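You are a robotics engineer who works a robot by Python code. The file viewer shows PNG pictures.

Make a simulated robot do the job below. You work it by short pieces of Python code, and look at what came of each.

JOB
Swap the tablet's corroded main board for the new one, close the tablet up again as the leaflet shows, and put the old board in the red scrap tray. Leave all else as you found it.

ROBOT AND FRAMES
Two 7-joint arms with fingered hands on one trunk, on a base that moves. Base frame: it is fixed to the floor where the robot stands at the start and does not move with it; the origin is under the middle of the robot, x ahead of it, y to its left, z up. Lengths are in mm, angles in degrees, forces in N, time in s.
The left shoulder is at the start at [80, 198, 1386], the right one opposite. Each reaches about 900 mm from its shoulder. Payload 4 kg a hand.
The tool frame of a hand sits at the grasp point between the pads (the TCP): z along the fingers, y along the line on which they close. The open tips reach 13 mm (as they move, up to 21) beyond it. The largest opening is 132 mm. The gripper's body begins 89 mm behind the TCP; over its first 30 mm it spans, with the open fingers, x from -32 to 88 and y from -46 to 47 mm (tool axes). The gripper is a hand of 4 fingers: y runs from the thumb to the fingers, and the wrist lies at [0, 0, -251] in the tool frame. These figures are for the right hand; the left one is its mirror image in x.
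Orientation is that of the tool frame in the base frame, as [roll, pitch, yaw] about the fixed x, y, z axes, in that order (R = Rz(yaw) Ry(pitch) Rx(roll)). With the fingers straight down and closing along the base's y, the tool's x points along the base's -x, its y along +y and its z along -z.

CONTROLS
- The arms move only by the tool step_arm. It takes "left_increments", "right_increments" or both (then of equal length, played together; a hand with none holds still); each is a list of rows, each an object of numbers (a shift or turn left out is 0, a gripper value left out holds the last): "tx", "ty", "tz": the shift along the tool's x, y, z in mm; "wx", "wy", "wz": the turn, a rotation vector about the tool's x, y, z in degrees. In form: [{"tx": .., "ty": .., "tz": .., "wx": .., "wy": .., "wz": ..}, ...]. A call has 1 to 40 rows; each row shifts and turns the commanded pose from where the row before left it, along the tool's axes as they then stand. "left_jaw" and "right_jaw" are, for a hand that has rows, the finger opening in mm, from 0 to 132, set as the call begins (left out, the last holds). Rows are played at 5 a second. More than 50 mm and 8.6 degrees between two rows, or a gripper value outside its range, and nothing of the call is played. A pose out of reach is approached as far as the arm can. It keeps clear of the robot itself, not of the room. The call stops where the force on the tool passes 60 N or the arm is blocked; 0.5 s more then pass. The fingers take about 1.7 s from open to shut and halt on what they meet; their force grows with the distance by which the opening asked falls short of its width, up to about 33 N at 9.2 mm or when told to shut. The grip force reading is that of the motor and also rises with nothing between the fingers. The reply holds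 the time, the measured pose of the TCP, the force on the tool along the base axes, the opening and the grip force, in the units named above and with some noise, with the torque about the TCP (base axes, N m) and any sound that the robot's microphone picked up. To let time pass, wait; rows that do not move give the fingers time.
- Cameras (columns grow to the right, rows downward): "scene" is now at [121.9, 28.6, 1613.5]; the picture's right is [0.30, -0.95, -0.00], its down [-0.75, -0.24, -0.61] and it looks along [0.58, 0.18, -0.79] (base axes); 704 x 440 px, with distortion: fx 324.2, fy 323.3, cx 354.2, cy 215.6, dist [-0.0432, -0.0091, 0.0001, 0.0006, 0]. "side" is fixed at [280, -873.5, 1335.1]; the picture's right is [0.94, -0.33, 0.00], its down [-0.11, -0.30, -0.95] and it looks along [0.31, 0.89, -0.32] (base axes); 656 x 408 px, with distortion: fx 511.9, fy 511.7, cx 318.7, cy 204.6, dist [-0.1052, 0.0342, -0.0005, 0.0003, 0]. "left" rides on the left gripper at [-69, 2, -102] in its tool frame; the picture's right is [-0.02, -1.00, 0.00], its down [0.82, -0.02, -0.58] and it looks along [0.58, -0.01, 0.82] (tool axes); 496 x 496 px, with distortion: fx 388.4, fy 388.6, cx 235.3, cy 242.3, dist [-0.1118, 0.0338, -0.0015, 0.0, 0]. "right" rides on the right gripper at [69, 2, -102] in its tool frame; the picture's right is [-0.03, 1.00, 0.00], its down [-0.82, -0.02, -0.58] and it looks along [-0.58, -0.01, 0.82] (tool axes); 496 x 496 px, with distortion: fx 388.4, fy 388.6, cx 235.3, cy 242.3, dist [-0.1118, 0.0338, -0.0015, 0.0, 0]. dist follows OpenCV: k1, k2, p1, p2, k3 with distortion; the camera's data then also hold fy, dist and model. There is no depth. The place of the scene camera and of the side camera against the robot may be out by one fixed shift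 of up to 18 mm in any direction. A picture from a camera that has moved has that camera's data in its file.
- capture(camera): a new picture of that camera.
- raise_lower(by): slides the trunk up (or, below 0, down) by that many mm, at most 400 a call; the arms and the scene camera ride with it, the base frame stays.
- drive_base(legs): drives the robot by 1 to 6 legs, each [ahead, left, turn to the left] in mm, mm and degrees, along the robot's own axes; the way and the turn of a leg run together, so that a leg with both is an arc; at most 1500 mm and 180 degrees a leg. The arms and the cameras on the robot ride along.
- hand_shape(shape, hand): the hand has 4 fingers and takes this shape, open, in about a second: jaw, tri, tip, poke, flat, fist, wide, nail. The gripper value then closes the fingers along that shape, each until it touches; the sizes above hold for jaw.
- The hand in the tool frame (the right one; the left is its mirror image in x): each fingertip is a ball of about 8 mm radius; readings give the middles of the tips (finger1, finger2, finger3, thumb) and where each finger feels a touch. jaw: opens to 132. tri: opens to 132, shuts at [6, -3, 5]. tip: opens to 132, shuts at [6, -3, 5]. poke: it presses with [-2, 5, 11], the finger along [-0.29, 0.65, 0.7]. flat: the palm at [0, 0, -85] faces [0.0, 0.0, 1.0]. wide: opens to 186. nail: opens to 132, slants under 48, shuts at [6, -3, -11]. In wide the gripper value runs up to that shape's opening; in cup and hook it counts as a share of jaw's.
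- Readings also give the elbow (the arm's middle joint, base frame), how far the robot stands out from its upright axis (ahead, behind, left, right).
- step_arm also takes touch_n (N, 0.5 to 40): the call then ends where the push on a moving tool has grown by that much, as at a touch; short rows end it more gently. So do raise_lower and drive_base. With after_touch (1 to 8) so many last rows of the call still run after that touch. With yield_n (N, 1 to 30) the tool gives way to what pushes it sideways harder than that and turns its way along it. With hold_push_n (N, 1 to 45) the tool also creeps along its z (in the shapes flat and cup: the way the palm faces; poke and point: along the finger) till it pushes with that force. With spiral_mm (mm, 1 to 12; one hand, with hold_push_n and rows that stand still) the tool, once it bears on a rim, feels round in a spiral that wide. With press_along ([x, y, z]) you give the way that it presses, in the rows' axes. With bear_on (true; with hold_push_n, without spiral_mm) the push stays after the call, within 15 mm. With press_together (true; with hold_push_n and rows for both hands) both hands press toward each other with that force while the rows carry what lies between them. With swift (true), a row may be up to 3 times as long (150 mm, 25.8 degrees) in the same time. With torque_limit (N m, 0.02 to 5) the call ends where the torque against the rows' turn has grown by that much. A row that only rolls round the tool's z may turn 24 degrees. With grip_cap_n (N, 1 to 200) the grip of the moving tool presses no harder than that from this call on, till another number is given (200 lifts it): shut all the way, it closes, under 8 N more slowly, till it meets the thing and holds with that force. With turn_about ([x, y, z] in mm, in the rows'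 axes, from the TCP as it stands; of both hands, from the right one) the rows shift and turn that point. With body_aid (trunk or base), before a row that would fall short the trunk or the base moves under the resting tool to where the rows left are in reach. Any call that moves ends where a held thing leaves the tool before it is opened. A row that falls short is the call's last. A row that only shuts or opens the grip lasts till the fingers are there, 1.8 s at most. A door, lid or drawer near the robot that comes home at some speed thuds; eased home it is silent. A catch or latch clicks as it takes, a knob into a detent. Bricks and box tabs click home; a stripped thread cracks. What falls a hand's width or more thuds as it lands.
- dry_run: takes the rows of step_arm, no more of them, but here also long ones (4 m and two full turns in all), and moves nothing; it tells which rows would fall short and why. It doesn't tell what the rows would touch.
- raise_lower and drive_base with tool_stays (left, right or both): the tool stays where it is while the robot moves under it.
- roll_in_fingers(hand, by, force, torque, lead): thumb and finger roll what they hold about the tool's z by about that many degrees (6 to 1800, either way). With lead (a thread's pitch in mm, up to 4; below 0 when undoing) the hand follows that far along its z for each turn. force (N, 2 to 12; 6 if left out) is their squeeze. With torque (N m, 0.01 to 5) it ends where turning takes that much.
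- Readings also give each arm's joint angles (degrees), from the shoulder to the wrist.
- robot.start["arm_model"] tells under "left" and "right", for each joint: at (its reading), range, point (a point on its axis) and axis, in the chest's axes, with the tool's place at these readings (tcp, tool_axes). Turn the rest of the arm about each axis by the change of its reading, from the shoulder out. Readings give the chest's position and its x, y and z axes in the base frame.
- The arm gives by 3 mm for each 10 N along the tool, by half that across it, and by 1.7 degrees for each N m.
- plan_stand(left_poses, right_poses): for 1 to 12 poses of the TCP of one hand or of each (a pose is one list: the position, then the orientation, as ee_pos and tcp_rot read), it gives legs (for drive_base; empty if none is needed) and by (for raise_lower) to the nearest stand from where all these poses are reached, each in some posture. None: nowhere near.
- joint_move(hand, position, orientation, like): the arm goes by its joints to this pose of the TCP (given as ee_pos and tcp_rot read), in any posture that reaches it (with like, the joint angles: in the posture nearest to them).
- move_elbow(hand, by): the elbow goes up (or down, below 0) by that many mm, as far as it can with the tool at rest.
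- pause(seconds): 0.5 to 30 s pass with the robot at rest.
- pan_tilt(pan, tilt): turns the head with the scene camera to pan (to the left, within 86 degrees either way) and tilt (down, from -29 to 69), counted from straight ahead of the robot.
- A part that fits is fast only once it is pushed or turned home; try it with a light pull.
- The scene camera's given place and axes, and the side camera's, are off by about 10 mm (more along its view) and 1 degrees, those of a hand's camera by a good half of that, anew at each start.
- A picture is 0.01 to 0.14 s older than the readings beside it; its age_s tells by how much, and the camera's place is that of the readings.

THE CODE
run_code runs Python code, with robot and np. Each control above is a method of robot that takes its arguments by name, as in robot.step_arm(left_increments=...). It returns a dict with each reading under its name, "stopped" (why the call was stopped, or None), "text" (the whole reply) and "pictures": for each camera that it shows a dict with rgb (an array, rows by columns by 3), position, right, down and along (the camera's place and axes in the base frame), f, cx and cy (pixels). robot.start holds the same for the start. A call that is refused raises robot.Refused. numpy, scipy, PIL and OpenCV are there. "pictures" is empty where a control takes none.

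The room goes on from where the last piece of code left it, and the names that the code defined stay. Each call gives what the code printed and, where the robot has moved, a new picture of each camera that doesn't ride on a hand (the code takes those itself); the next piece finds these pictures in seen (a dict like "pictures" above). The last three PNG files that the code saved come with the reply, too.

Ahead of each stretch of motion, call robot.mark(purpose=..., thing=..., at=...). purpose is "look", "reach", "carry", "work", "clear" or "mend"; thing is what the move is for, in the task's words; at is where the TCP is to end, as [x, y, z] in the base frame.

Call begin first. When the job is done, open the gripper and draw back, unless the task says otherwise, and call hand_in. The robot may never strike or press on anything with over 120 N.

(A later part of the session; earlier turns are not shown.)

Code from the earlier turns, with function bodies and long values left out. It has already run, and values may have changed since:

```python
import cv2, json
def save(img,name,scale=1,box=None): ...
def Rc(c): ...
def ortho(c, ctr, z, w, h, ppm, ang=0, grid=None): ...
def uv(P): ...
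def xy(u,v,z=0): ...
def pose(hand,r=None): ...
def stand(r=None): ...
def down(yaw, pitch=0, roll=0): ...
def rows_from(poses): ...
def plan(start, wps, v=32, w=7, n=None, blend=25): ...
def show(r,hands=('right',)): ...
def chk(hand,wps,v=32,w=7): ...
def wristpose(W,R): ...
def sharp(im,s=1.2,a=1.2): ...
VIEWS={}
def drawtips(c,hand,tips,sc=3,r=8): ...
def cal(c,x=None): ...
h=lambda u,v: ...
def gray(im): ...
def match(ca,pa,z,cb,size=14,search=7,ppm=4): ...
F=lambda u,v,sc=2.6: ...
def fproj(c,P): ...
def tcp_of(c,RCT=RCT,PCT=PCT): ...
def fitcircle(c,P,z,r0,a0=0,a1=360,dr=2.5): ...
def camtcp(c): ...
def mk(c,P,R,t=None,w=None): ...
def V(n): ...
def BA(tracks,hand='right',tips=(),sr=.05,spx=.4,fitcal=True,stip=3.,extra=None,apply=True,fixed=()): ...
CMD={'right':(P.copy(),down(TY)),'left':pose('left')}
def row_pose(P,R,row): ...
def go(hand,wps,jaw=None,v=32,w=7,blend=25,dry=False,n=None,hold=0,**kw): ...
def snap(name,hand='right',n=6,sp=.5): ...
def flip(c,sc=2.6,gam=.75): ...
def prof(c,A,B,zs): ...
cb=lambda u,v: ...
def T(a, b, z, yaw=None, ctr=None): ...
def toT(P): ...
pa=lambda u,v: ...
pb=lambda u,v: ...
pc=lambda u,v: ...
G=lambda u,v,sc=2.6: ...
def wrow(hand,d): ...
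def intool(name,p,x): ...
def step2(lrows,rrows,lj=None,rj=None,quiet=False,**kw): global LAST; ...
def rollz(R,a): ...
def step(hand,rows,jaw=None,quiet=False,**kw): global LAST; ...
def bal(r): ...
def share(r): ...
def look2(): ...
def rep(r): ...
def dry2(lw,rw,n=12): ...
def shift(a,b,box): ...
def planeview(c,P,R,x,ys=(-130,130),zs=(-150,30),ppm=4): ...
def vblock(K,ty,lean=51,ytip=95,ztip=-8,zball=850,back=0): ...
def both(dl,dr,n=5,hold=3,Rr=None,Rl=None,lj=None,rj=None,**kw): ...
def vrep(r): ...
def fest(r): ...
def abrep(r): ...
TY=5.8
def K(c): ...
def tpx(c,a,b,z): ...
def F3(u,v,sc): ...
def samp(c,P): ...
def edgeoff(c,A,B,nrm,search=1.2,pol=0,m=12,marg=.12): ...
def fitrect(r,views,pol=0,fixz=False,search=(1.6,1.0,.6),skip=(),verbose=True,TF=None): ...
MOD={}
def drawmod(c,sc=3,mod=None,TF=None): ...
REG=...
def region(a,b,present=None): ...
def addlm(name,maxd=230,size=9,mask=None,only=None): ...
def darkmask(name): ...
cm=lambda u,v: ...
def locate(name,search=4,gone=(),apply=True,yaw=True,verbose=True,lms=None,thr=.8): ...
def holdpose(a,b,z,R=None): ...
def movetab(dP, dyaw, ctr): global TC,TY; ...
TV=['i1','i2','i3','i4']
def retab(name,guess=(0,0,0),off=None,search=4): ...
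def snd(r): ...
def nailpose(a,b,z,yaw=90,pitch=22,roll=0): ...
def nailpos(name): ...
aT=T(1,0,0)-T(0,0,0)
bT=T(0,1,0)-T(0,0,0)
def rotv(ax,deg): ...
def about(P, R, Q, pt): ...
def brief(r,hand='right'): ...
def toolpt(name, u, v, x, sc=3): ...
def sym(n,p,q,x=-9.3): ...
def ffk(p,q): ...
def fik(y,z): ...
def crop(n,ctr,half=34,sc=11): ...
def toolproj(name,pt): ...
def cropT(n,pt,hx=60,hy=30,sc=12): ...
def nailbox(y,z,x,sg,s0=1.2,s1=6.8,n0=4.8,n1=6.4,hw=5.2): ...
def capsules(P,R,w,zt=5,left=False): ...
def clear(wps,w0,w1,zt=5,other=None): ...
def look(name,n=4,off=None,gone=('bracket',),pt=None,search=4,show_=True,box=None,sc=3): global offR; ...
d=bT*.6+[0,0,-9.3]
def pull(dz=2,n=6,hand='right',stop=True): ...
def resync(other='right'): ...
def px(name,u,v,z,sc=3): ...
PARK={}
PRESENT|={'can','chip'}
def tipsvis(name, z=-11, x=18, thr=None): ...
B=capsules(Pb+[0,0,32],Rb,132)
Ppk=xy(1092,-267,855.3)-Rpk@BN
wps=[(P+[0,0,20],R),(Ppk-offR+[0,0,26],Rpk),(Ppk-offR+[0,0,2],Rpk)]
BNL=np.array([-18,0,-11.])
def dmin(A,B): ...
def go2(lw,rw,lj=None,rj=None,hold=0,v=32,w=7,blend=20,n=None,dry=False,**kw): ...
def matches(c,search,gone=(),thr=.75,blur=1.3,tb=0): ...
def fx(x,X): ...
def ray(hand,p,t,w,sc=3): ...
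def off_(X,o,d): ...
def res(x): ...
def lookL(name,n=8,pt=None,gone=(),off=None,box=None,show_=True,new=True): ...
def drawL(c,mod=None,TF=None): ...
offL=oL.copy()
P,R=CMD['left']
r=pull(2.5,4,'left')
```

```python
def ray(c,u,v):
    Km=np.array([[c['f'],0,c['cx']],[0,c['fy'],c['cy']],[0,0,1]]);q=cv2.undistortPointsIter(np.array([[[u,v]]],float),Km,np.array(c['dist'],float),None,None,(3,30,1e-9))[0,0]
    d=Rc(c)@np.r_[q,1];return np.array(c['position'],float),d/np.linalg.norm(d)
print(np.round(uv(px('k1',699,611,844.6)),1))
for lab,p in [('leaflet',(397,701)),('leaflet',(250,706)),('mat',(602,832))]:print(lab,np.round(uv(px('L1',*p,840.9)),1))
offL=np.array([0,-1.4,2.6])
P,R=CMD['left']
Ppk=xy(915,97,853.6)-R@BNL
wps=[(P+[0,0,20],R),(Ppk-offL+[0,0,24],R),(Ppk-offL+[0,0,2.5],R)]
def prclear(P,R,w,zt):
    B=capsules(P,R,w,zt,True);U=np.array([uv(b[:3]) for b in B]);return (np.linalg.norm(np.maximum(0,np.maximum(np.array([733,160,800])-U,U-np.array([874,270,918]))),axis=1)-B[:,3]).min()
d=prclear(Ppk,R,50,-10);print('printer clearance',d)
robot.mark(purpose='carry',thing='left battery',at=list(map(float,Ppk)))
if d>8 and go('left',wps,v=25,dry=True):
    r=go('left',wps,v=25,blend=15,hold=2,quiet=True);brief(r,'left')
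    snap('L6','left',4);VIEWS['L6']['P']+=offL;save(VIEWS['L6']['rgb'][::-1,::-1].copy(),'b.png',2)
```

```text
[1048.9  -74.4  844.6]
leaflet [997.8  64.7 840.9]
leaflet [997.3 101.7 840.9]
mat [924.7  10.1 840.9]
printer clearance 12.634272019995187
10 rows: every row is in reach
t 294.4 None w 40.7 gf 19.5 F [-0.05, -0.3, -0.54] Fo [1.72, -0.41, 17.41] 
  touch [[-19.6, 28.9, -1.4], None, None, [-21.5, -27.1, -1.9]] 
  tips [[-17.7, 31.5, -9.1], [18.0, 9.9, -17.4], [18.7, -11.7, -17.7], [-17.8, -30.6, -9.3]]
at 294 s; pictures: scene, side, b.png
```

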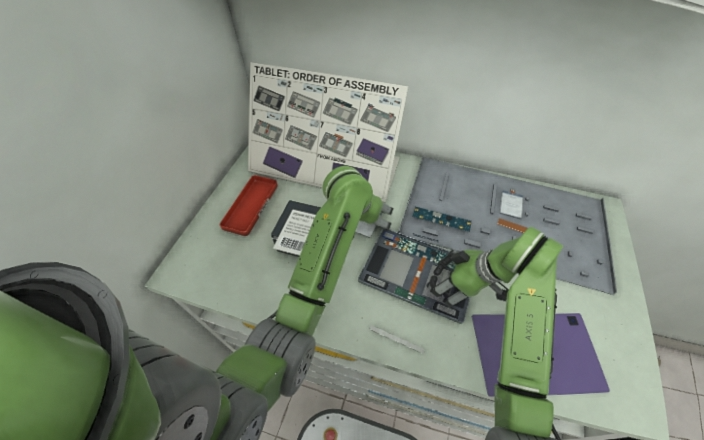

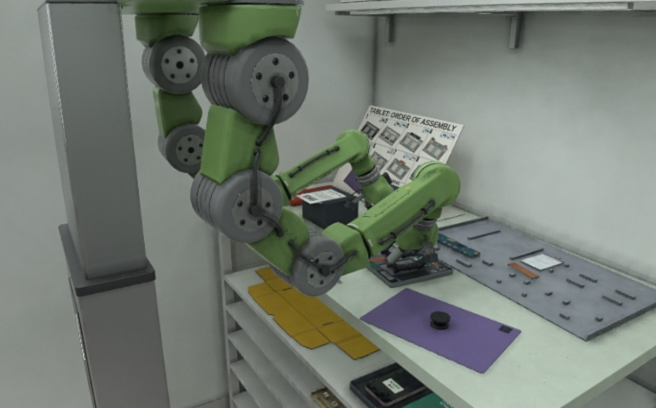

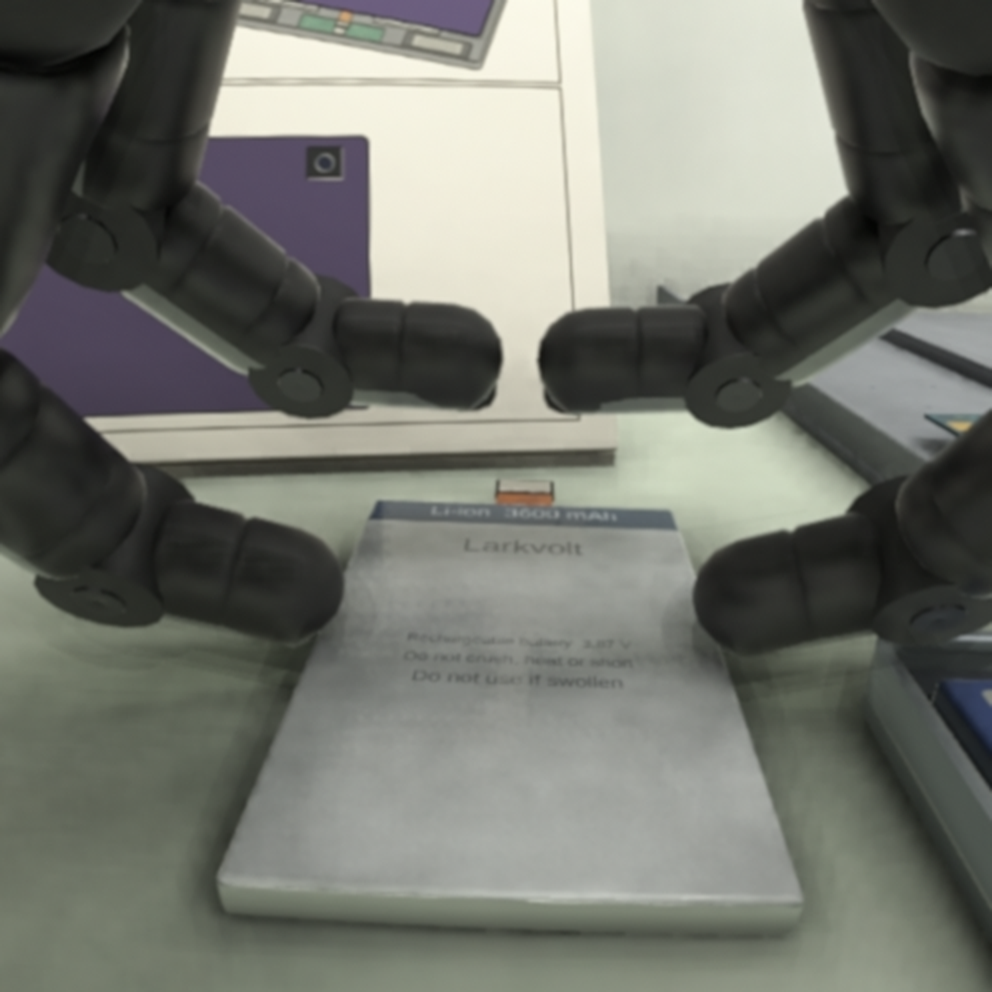

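```python
def setdown(hand,first=2.4,stepz=1.0,fmin=1.2,n=4):
    for i in range(n):
        P,R=CMD[hand];r=go(hand,[(P+[0,0,-(first if i==0 else stepz)],R)],n=2 if i==0 else 1,hold=3,quiet=True)
        F=r[hand+'_mean force'];print('  down',i,F,r.get(hand+'_touch'));snd(r)
        if F[2]>fmin or r['stopped']:break
    return r
r=setdown('left')
if r['left_mean force'][2]>1.2:
    PARK['batL']=(CMD['left'][0].copy(),CMD['left'][1].copy())
    snap('bL_park0','left',4);VIEWS['bL_park0']['P']+=offL
    robot.mark(purpose='clear',thing='left battery',at=list(map(float,CMD['left'][0]+[0,0,30])))
    P,R=CMD['left'];r=go('left',[(P+[0,0,3.],R)],n=3,hold=2,jaw=52,quiet=True);brief(r,'left')
    snap('bL_park','left',6);VIEWS['bL_park']['P']+=offL;save(VIEWS['bL_park']['rgb'][::-1,::-1].copy(),'b.png',2)
```

```text
down 0 [0.52, -0.1, 0.91] [[-19.8, 29.5, -2.4], None, None, [-20.9, -27.5, -2.0]]
  down 1 [-0.63, -0.93, 3.96] [[-20.7, 28.5, -1.9], None, None, [-21.3, -27.3, -2.9]]
t 303.9 None w 45.3 gf 0.0 F [-1.0, 3.43, 8.17] Fo [1.65, -0.8, 16.89] 
  touch [[-22.7, 39.4, 6.0], None, None, None] 
  tips [[-17.7, 39.7, -1.9], [18.1, 17.2, -17.5], [17.9, -16.2, -18.2], [-18.5, -32.1, -10.8]]
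at 306 s; pictures: scene, side, b.png
```

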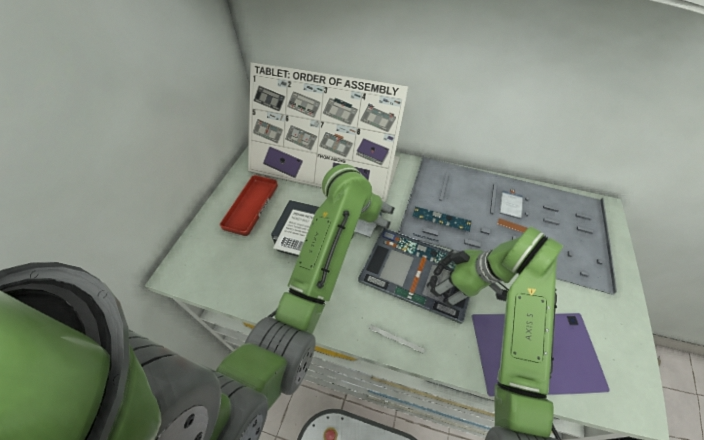

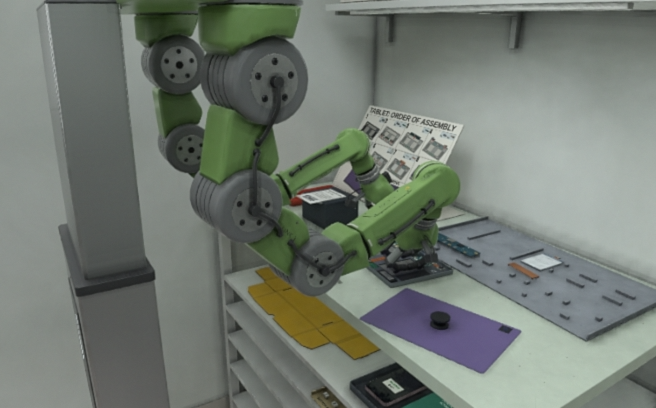

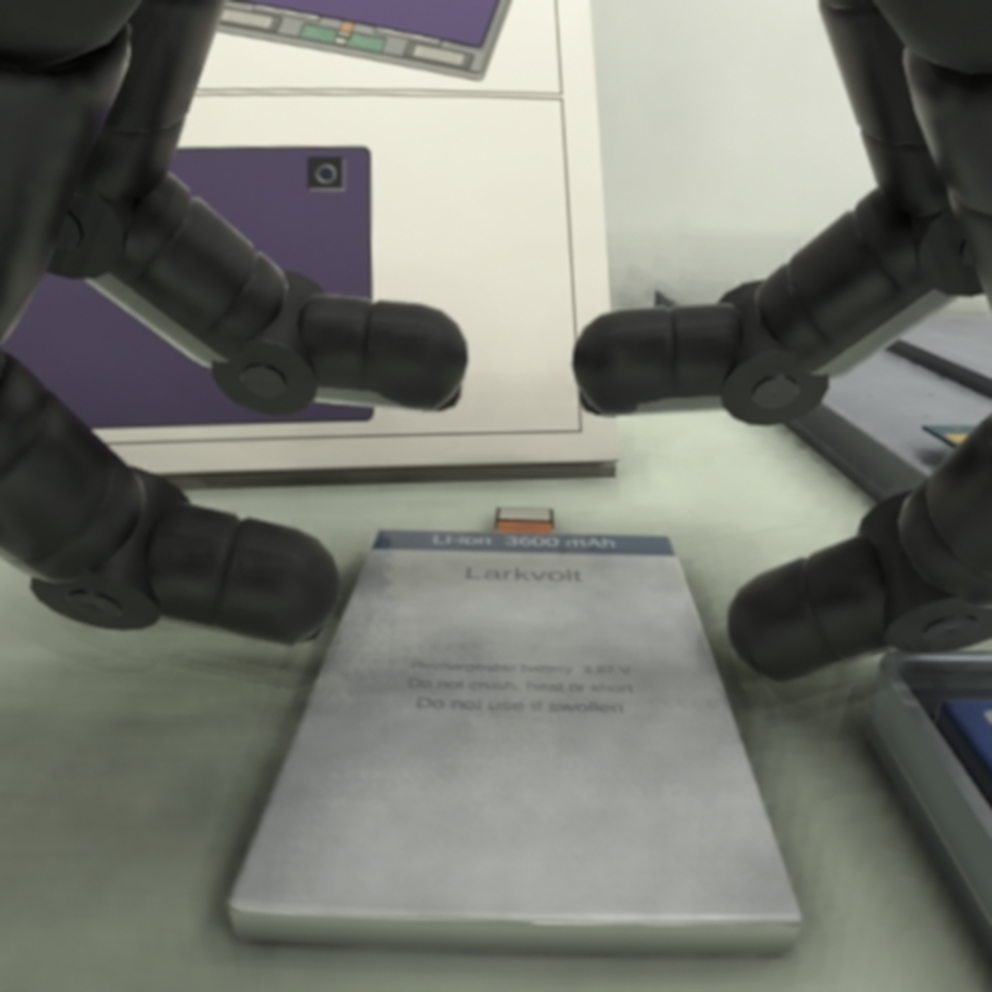

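```python
P,R=CMD['left']
PLs=T(-87.5,43.6,855.9)-R@BNL
robot.mark(purpose='reach',thing='short flex cable',at=list(map(float,PLs)))
r=go('left',[(P+[0,0,28],R),(PLs-offL+[0,0,24],R)],v=20,blend=15,quiet=True);brief(r,'left')
r=go('left',[(PLs-offL+[0,0,8],R)],n=6,hold=2,jaw=7,quiet=True);brief(r,'left')
oL=lookL('L7',pt=BNL,box=(0,500,1488,1488))
```

```text
t 308.1 None w 50.9 gf 0.0 F [0.1, 0.3, -0.1] Fo None 
  touch None 
  tips [[-17.8, 34.3, -8.8], [17.7, 33.1, -8.7], [17.0, -34.0, -8.5], [-18.0, -33.6, -7.8]]
t 310.1 None w 6.3 gf 0.2 F [-0.1, 0.02, -0.36] Fo [1.21, 0.06, 17.52] 
  touch None 
  tips [[-18.1, 10.7, -10.3], [17.6, 11.0, -10.9], [17.6, -11.3, -11.2], [-17.7, -11.9, -11.0]]
lookL L7 7 4 med 0.31 vis-cmd [ 0.38 -1.43  3.02 -0.03] sd [0.34 0.1  0.27 0.26]
  point [-87.53  43.97 864.31]
at 310 s; pictures: scene, side, b.png
```

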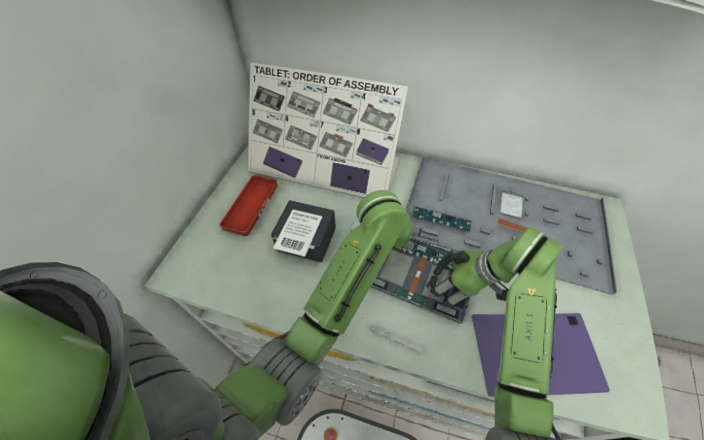

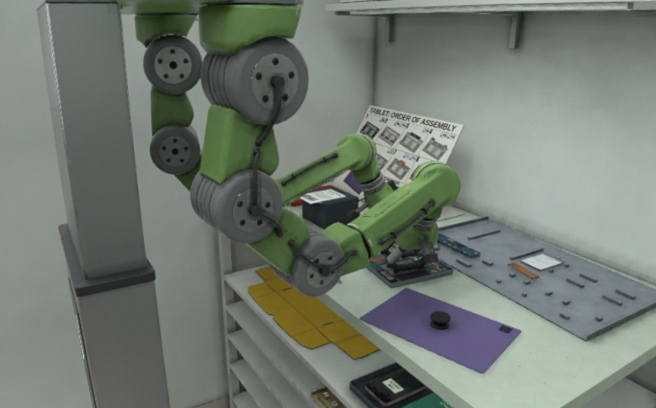

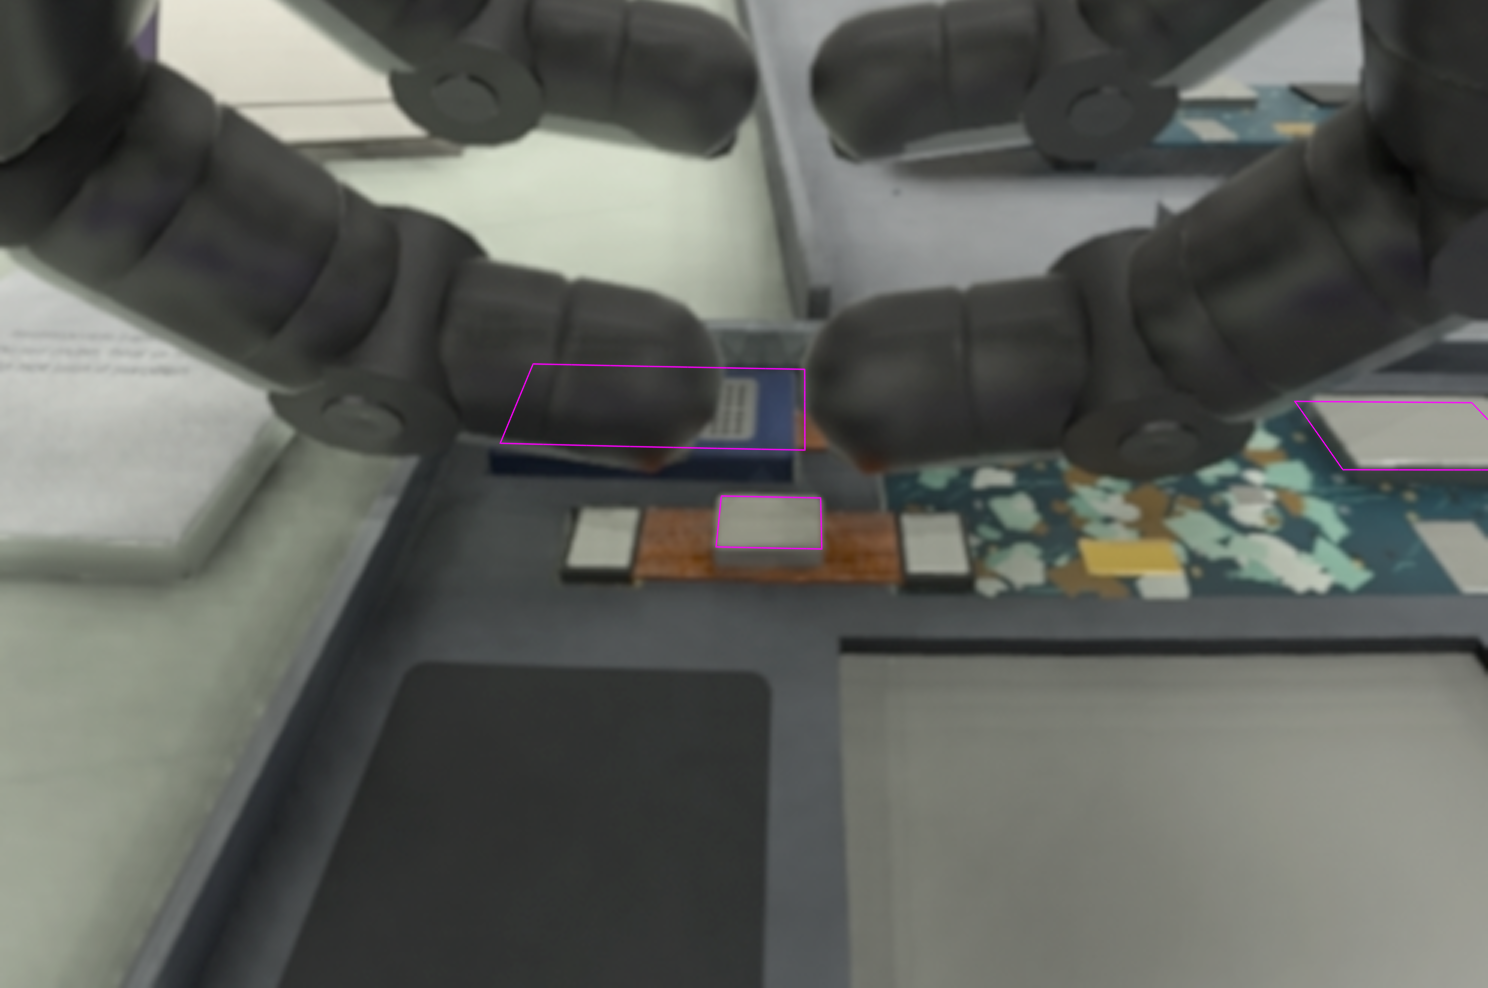

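```python
print(REG); print(TV)
for n in('p1','m1','n1','L1','L7'):
    pass
ims=[ortho(V(n),T(0,0,0),846.15,256,172,2.9,ang=TY) for n in('i2','p1','n1','L1')]
save(np.vstack([np.hstack(ims[:2]),np.hstack(ims[2:])]),'a.png')
```

```text
[('floor', -119, 119, -78, 78, 846.15), ('board', -73, 73, 38.5, 73, 845.0), ('sub', -34, 34, -73, -56, 845.0), ('spkR', 54, 110, -74, -57, 849.9), ('spkL', -110, -54, -74, -57, 849.8)]
['i1', 'i2', 'i3', 'i4', 'i5']
at 310 s; pictures: a.png
```

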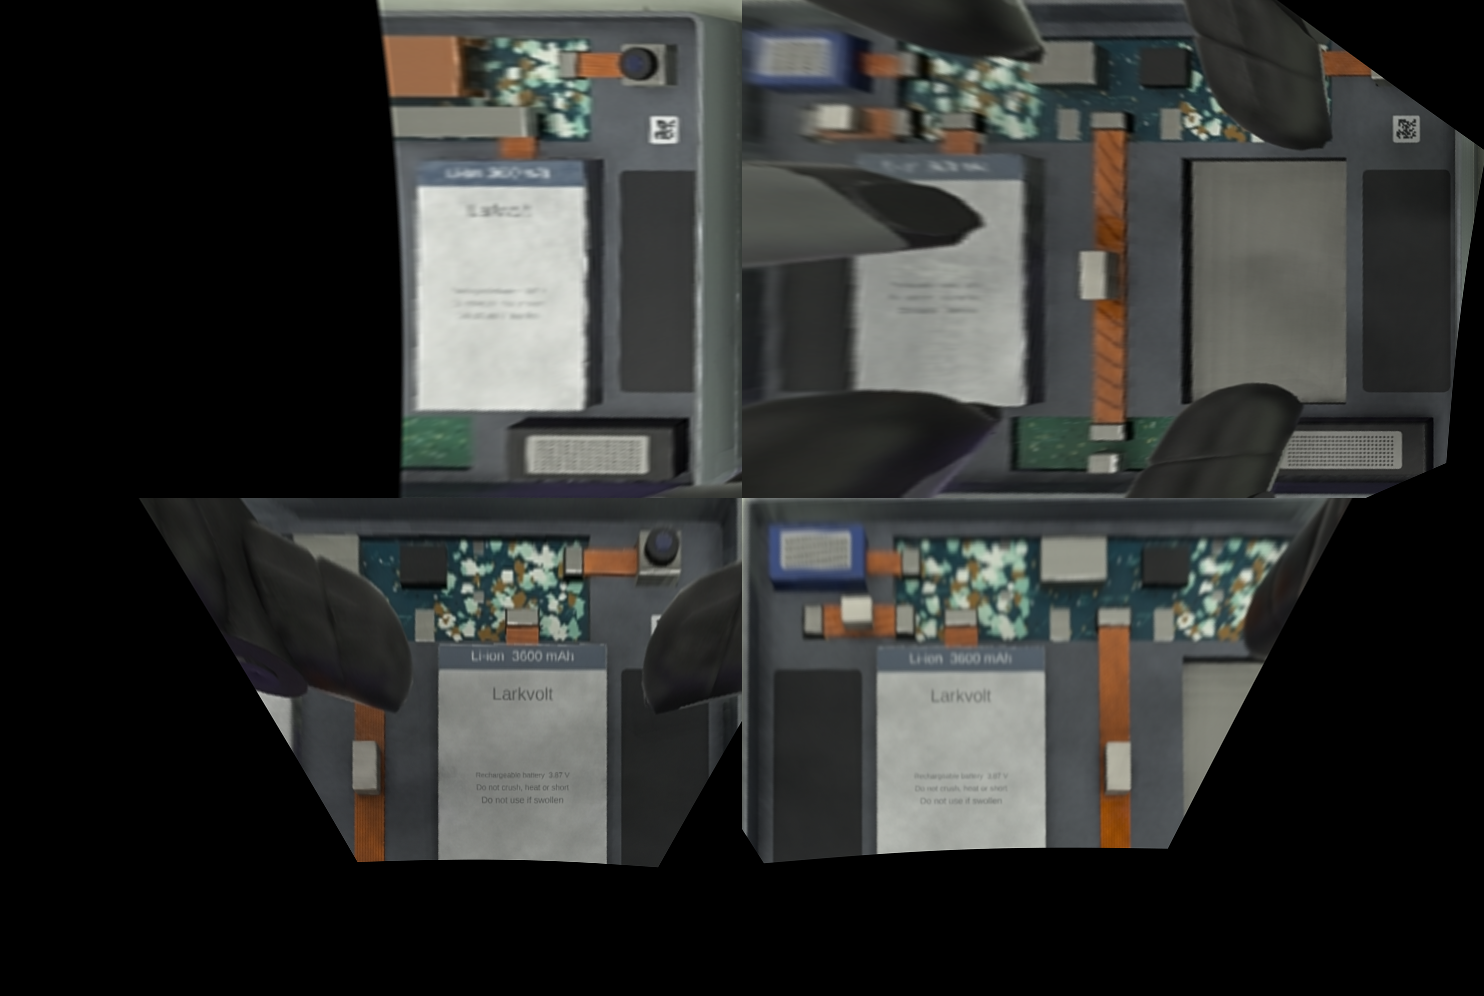

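```python
offL=oL.copy()
P,R=CMD['left']
r=go('left',[(P-bT*.3+[0,0,-9.3],R)],n=5,hold=3,quiet=True);brief(r,'left')
oL=lookL('L8',pt=BNL,box=(300,700,1300,1250))
```

```text
t 312.2 None w 6.8 gf 0.0 F [0.03, 0.33, 2.5] Fo [1.21, 0.03, 17.36] 
  touch [[-23.1, 14.3, -3.4], None, None, [-23.2, -10.7, -3.9]] 
  tips [[-17.5, 12.2, -10.6], [17.6, 11.0, -10.9], [17.6, -11.3, -11.2], [-17.9, -10.8, -11.5]]
few 3
  point [-87.5   43.67 855.04]
at 312 s; pictures: scene, side, b.png
```

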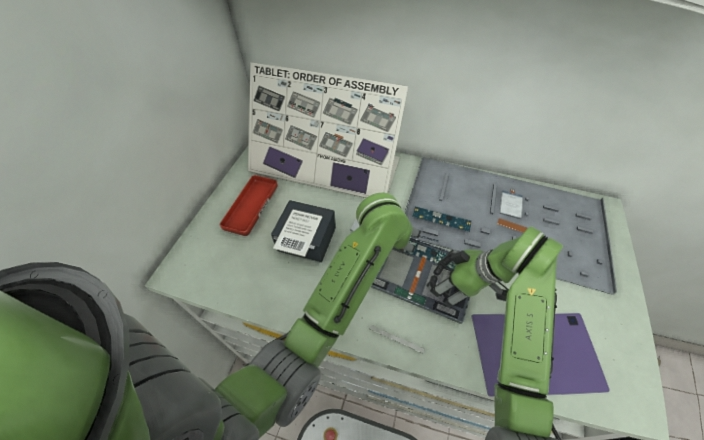

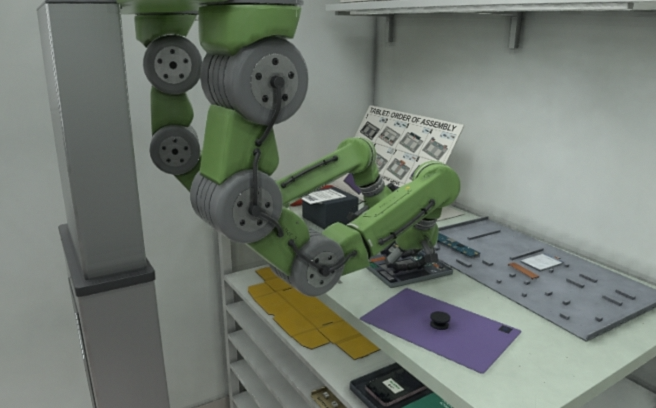

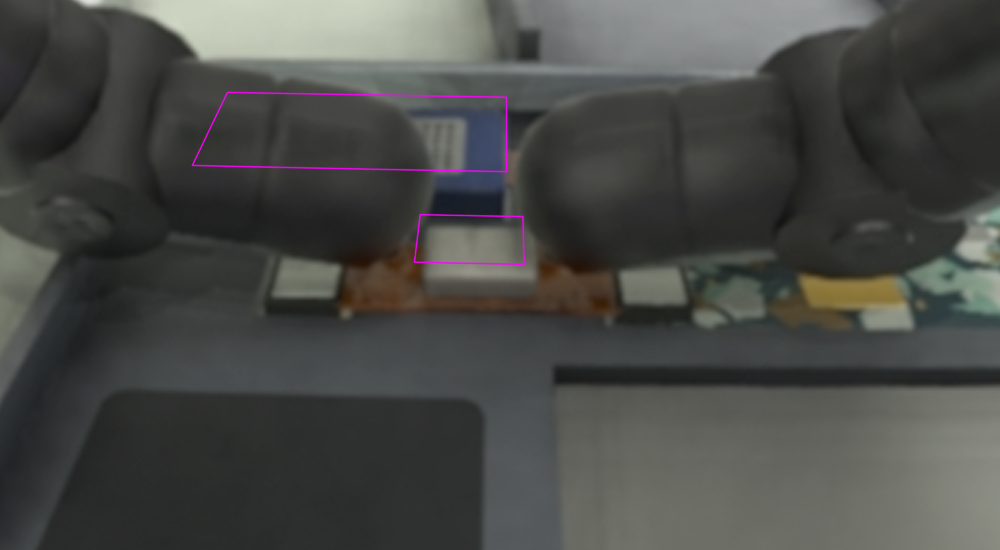

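```python
P,R=CMD['left']
r=go('left',[(P+aT*.9+[0,0,-1.5],R)],n=1,hold=2,quiet=True);brief(r,'left')
r=step('left',[{'tz':0.}]*5,jaw=0,grip_cap_n=14,quiet=True);brief(r,'left')
oL=lookL('L9',pt=BNL,off=offL+[0,0,2],box=(300,700,1300,1250))
```

```text
t 313.1 None w 6.8 gf 0.2 F [0.37, 1.47, 6.0] Fo [1.64, -0.09, 17.38] 
  touch [[-23.5, 12.3, -4.4], None, None, [-23.5, -9.2, -3.5]] 
  tips [[-18.6, 9.6, -10.9], [17.6, 11.0, -10.9], [17.6, -11.3, -11.2], [-18.7, -12.2, -11.4]]
t 314.3 None w 1.8 gf 13.6 F [-0.46, 1.33, 6.67] Fo [1.59, -0.02, 16.81] 
  touch [[-21.9, 7.2, -3.5], None, None, [-20.6, -5.8, -3.1]] 
  tips [[-18.6, 9.6, -10.9], [17.9, 6.5, -12.2], [17.9, -6.1, -11.2], [-18.1, -10.0, -10.2]]
few 3
  point [-87.4   46.89 853.17]
at 314 s; pictures: scene, side, b.png
```

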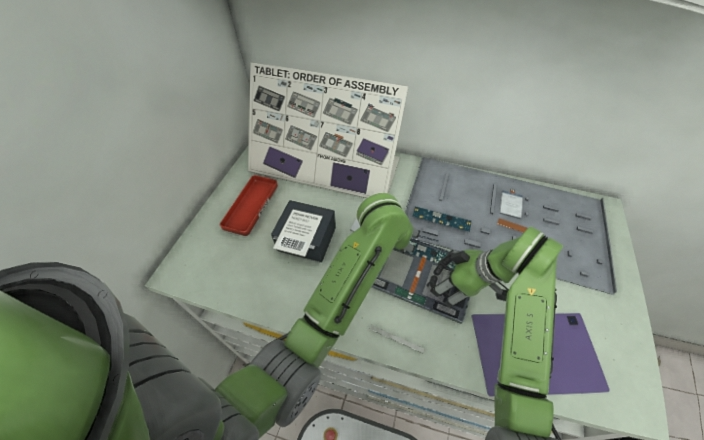

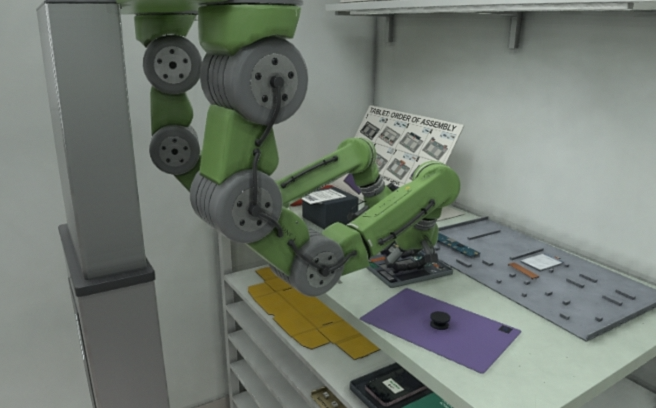

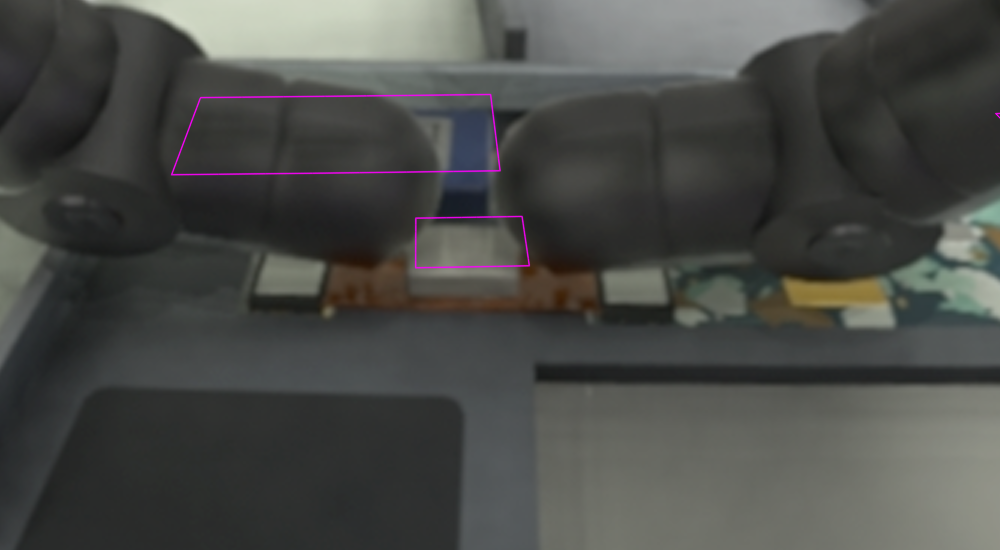

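```python
robot.mark(purpose='work',thing='short flex cable',at=list(map(float,CMD['left'][0]+[0,0,10])))
P,R=CMD['left'];r=go('left',[(P+[0,0,3.5],R)],n=2,hold=2,quiet=True);brief(r,'left')
if 'heard' not in r['text'] and not r['stopped']:r=pull(1.5,4,'left')
snap('L10','left',6);save(VIEWS['L10']['rgb'][::-1,::-1].copy(),'b.png',3,(100,233,433,417))
```

```text
t 315.4 None w 1.5 gf 6.2 F [-1.2, -0.37, 1.67] Fo [1.21, 0.14, 16.87] 
  touch [[-22.4, 6.3, -3.1], None, None, [-20.4, -5.3, -3.1]] 
  tips [[-17.7, 9.4, -10.0], [17.9, 6.5, -12.2], [17.9, -6.1, -11.2], [-17.8, -10.3, -9.5]]
  z+1.5 t 316.6 None w 1.0 gf 6.0 F [-0.74, -0.65, -1.91] Fo [0.76, -0.09, 17.5] 
  touch [[-20.8, 5.1, -3.1], None, None, [-20.9, -4.9, -3.8]] 
  tips [[-17.7, 9.4, -10.0], [17.9, 6.5, -12.2], [17.9, -6.1, -11.2], [-17.8, -10.3, -9.5]]
  >> heard: pop
at 317 s; pictures: scene, side, b.png
```

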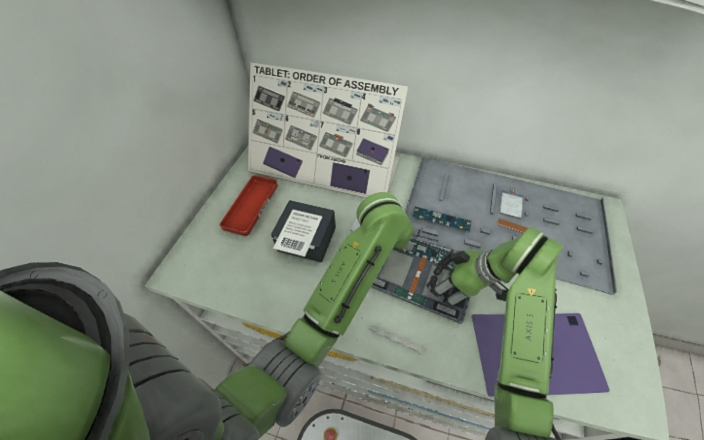

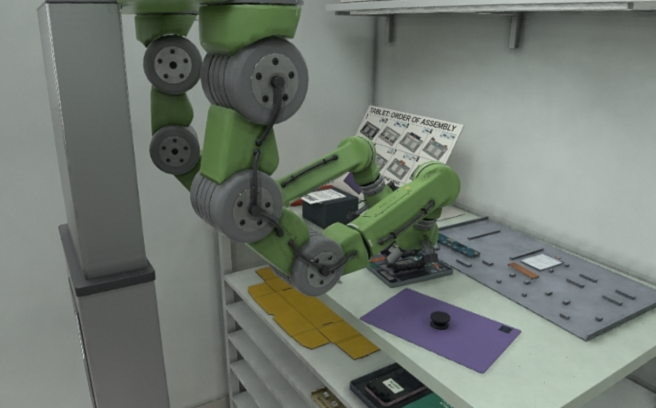

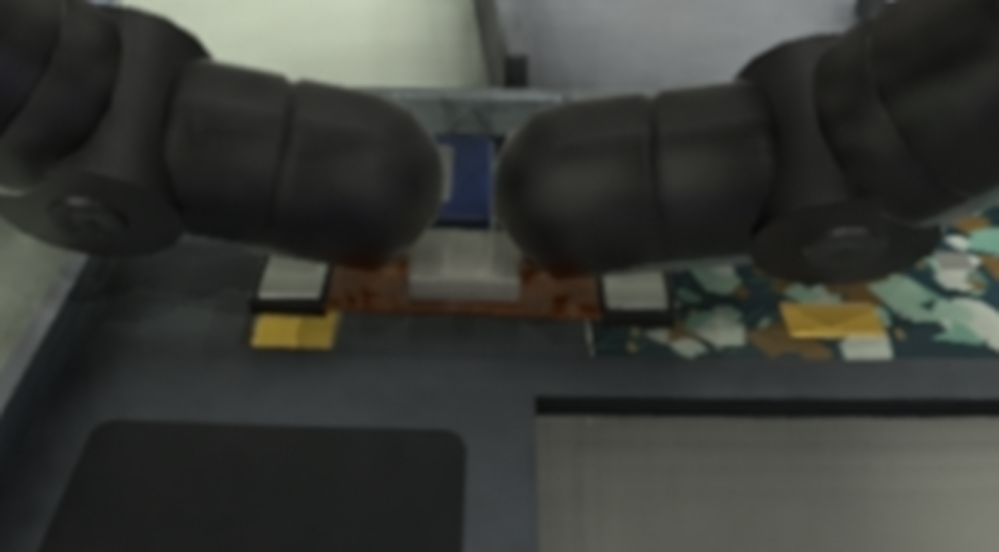

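```python
PRESENT.discard('tabS')
offL=np.array([0,-1.4,2.6])
P,R=CMD['left']
Ppk=xy(1030,-37,855.7)-R@BNL
wps=[(P+[0,0,22],R),(Ppk-offL+[0,0,24],R),(Ppk-offL+[0,0,2.5],R)]
robot.mark(purpose='carry',thing='short flex cable',at=list(map(float,Ppk)))
if go('left',wps,v=25,dry=True):
    r=go('left',wps,v=25,blend=15,hold=2,quiet=True);brief(r,'left')
    snap('L11','left',4);VIEWS['L11']['P']+=offL;save(VIEWS['L11']['rgb'][::-1,::-1].copy(),'b.png',2)
```

```text
11 rows: every row is in reach
t 319.5 None w 0.3 gf 6.1 F [0.07, -0.19, -0.04] Fo [1.28, 0.63, 17.53] 
  touch [[-21.0, 5.0, -2.7], None, None, [-20.8, -4.7, -3.5]] 
  tips [[-17.7, 9.4, -10.0], [17.9, 6.5, -12.2], [17.9, -6.1, -11.2], [-17.8, -10.3, -9.5]]
at 320 s; pictures: scene, side, b.png
```

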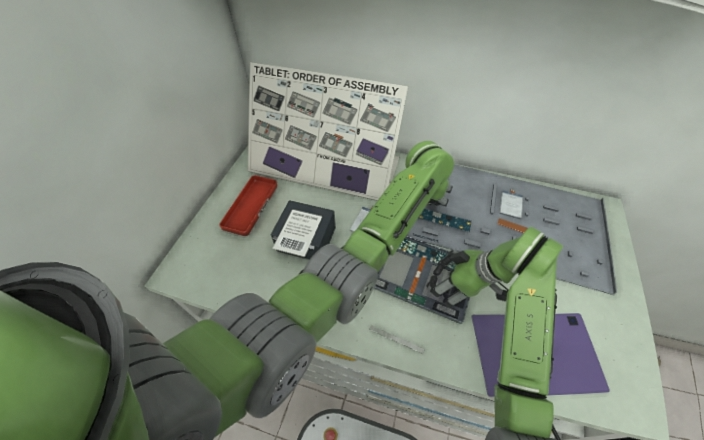

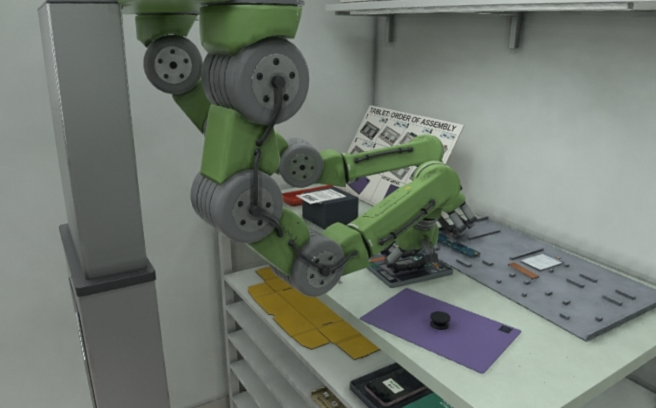

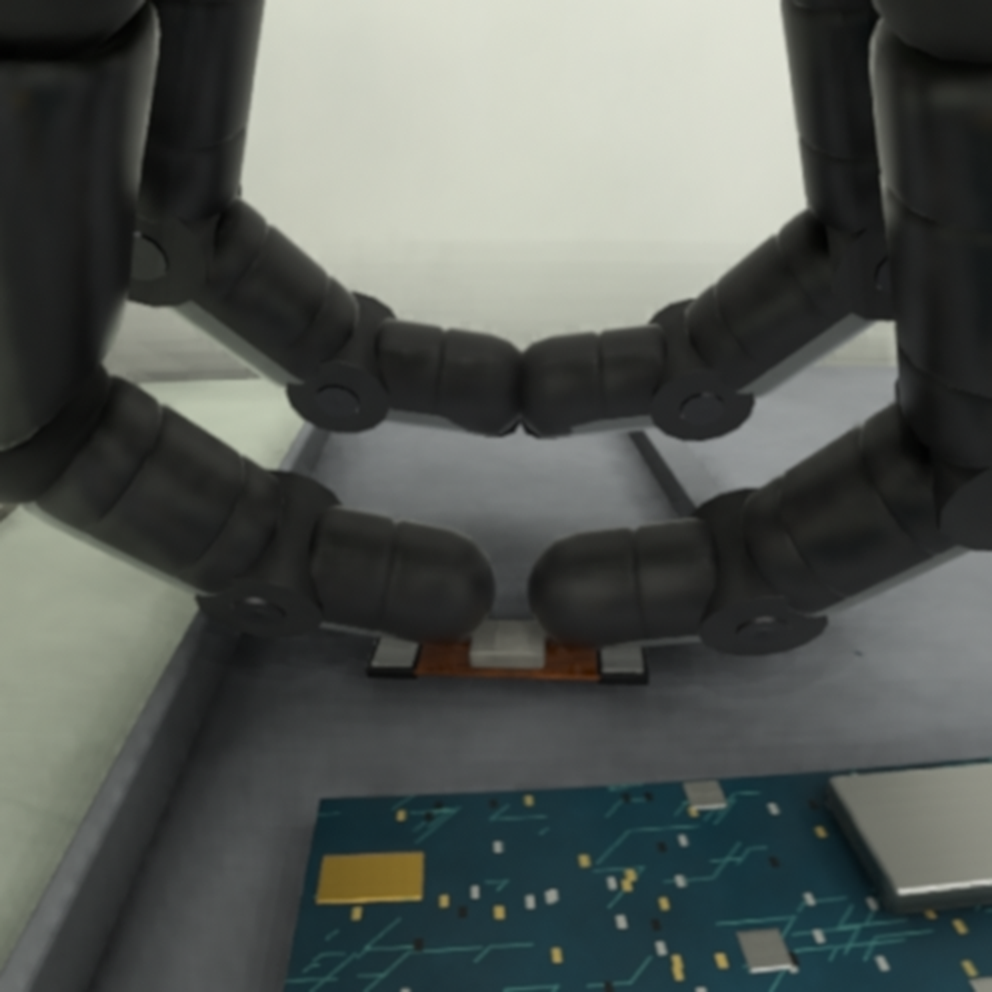

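```python
r=setdown('left',fmin=.8)
if r['left_mean force'][2]>.8:
    PARK['tabS']=(CMD['left'][0].copy(),CMD['left'][1].copy())
    snap('fS_park0','left',4);VIEWS['fS_park0']['P']+=offL
    robot.mark(purpose='clear',thing='short flex cable',at=list(map(float,CMD['left'][0]+[0,0,30])))
    P,R=CMD['left'];r=go('left',[(P+[0,0,1.5],R)],n=2,hold=2,jaw=10,quiet=True);brief(r,'left')
    snap('fS_park','left',6);VIEWS['fS_park']['P']+=offL;save(VIEWS['fS_park']['rgb'][::-1,::-1].copy(),'b.png',3,(100,233,433,417))
```

```text
down 0 [0.41, -0.29, 0.68] [[-21.3, 5.2, -2.9], None, None, [-21.0, -4.8, -3.7]]
  down 1 [-0.01, 0.01, 2.37] [[-20.4, 5.0, -3.4], None, None, [-21.2, -5.2, -2.8]]
t 323.4 None w 10.1 gf 0.1 F [0.25, -1.92, 0.95] Fo [0.95, 1.3, 18.18] 
  touch [None, None, None, [-21.7, -39.9, -10.1]] 
  tips [[-18.6, 14.5, -9.8], [18.3, 9.4, -11.8], [18.1, -10.2, -12.3], [-17.8, -14.9, -10.5]]
at 323 s; pictures: scene, side, b.png
```

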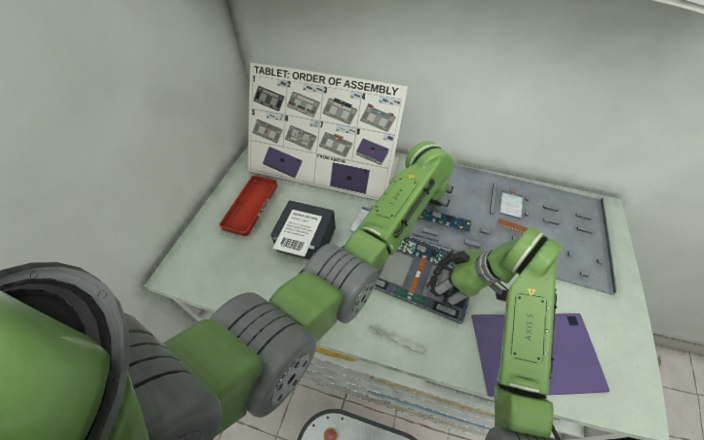

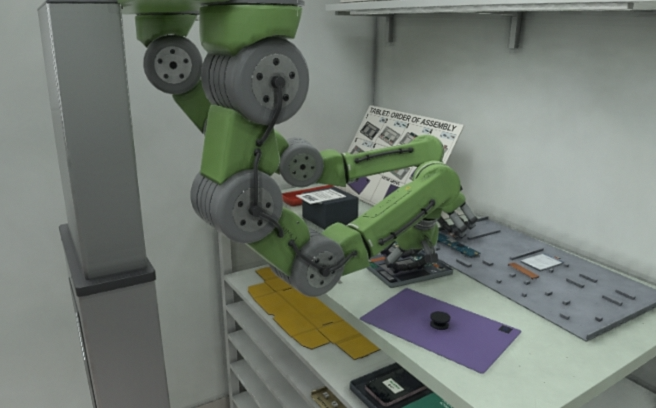

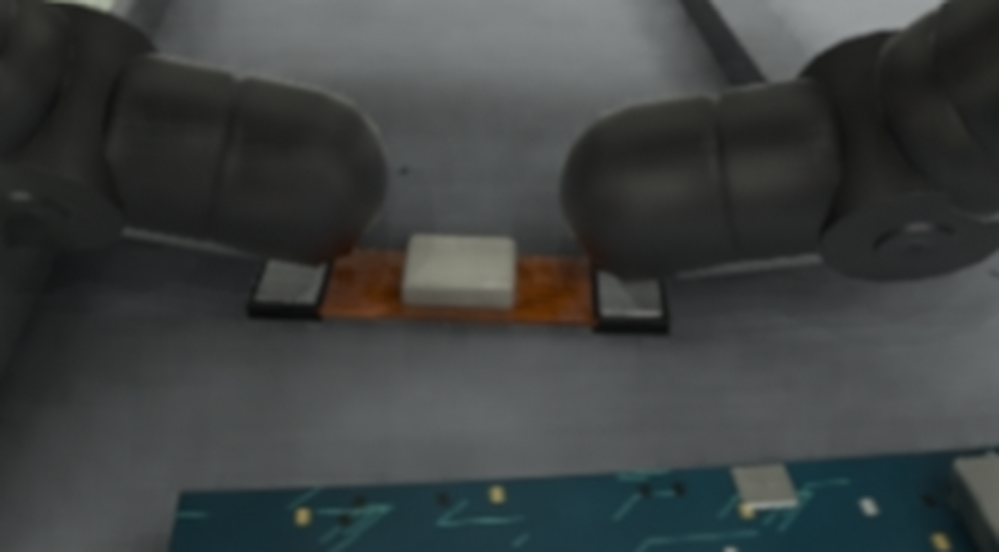

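```python
from scipy.ndimage import gaussian_filter1d, map_coordinates
from scipy.sparse import lil_matrix
EM={ # a0,a1,b0,b1,z, kind
 'foamL':([-114.3,-84.3,-47,27,846.15],'dark'),'foamR':([84.3,114.3,-47,27,846.15],'dark'),'qr':([96.6,106.2,36.5,46,846.2],'light'),
 'bedR':([23.6,80.7,-53.1,31.3,846.15],'pocket'),'bedL':([-80.9,-23.9,-53.1,31.3,846.15],'pocket'),
 'batR':(list(MOD['batR']),'light'),'batL':(list(MOD['batL']),'light'),'copper':(list(MOD['copper']),'any'),
 'tabL':(list(MOD['tabL']),'light'),'tabS':(list(MOD['tabS']),'light'),'card':([-117.2,-85.2,55.3,72.1,848.6],'any'),'cardlab':([-112.8,-89.6,57.8,69.6,848.7],'light'),
 'can':([-25,-3,55.6,69.6,848.],'light'),'chip':([10.3,25,56,69.3,846.5],'dark'),'cam':(list(MOD['cam']),'light'),
 'padL':([-21.4,-15,38.7,49.2,845.1],'light'),'padR':([14.6,21,38.7,49.2,845.1],'light'),
 'grR':([62,102,-71,-59.5,849.9],'light'),'grL':([-102,-62,-71,-59.5,849.9],'light')}
EM={k:[np.array(a,float),b] for k,(a,b) in EM.items()}
def drawEM(n,keys=None,sc=3):
    c=dict(V(n));c['hand']='right';return drawmod(c,sc,{k:EM[k][0] for k in(keys or EM)})
save(drawEM('p1'),'a.png');save(drawEM('L1'),'b.png');save(drawEM('i1'),'c.png')
```

```text
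at 323 s; pictures: a.png, b.png, c.png
```

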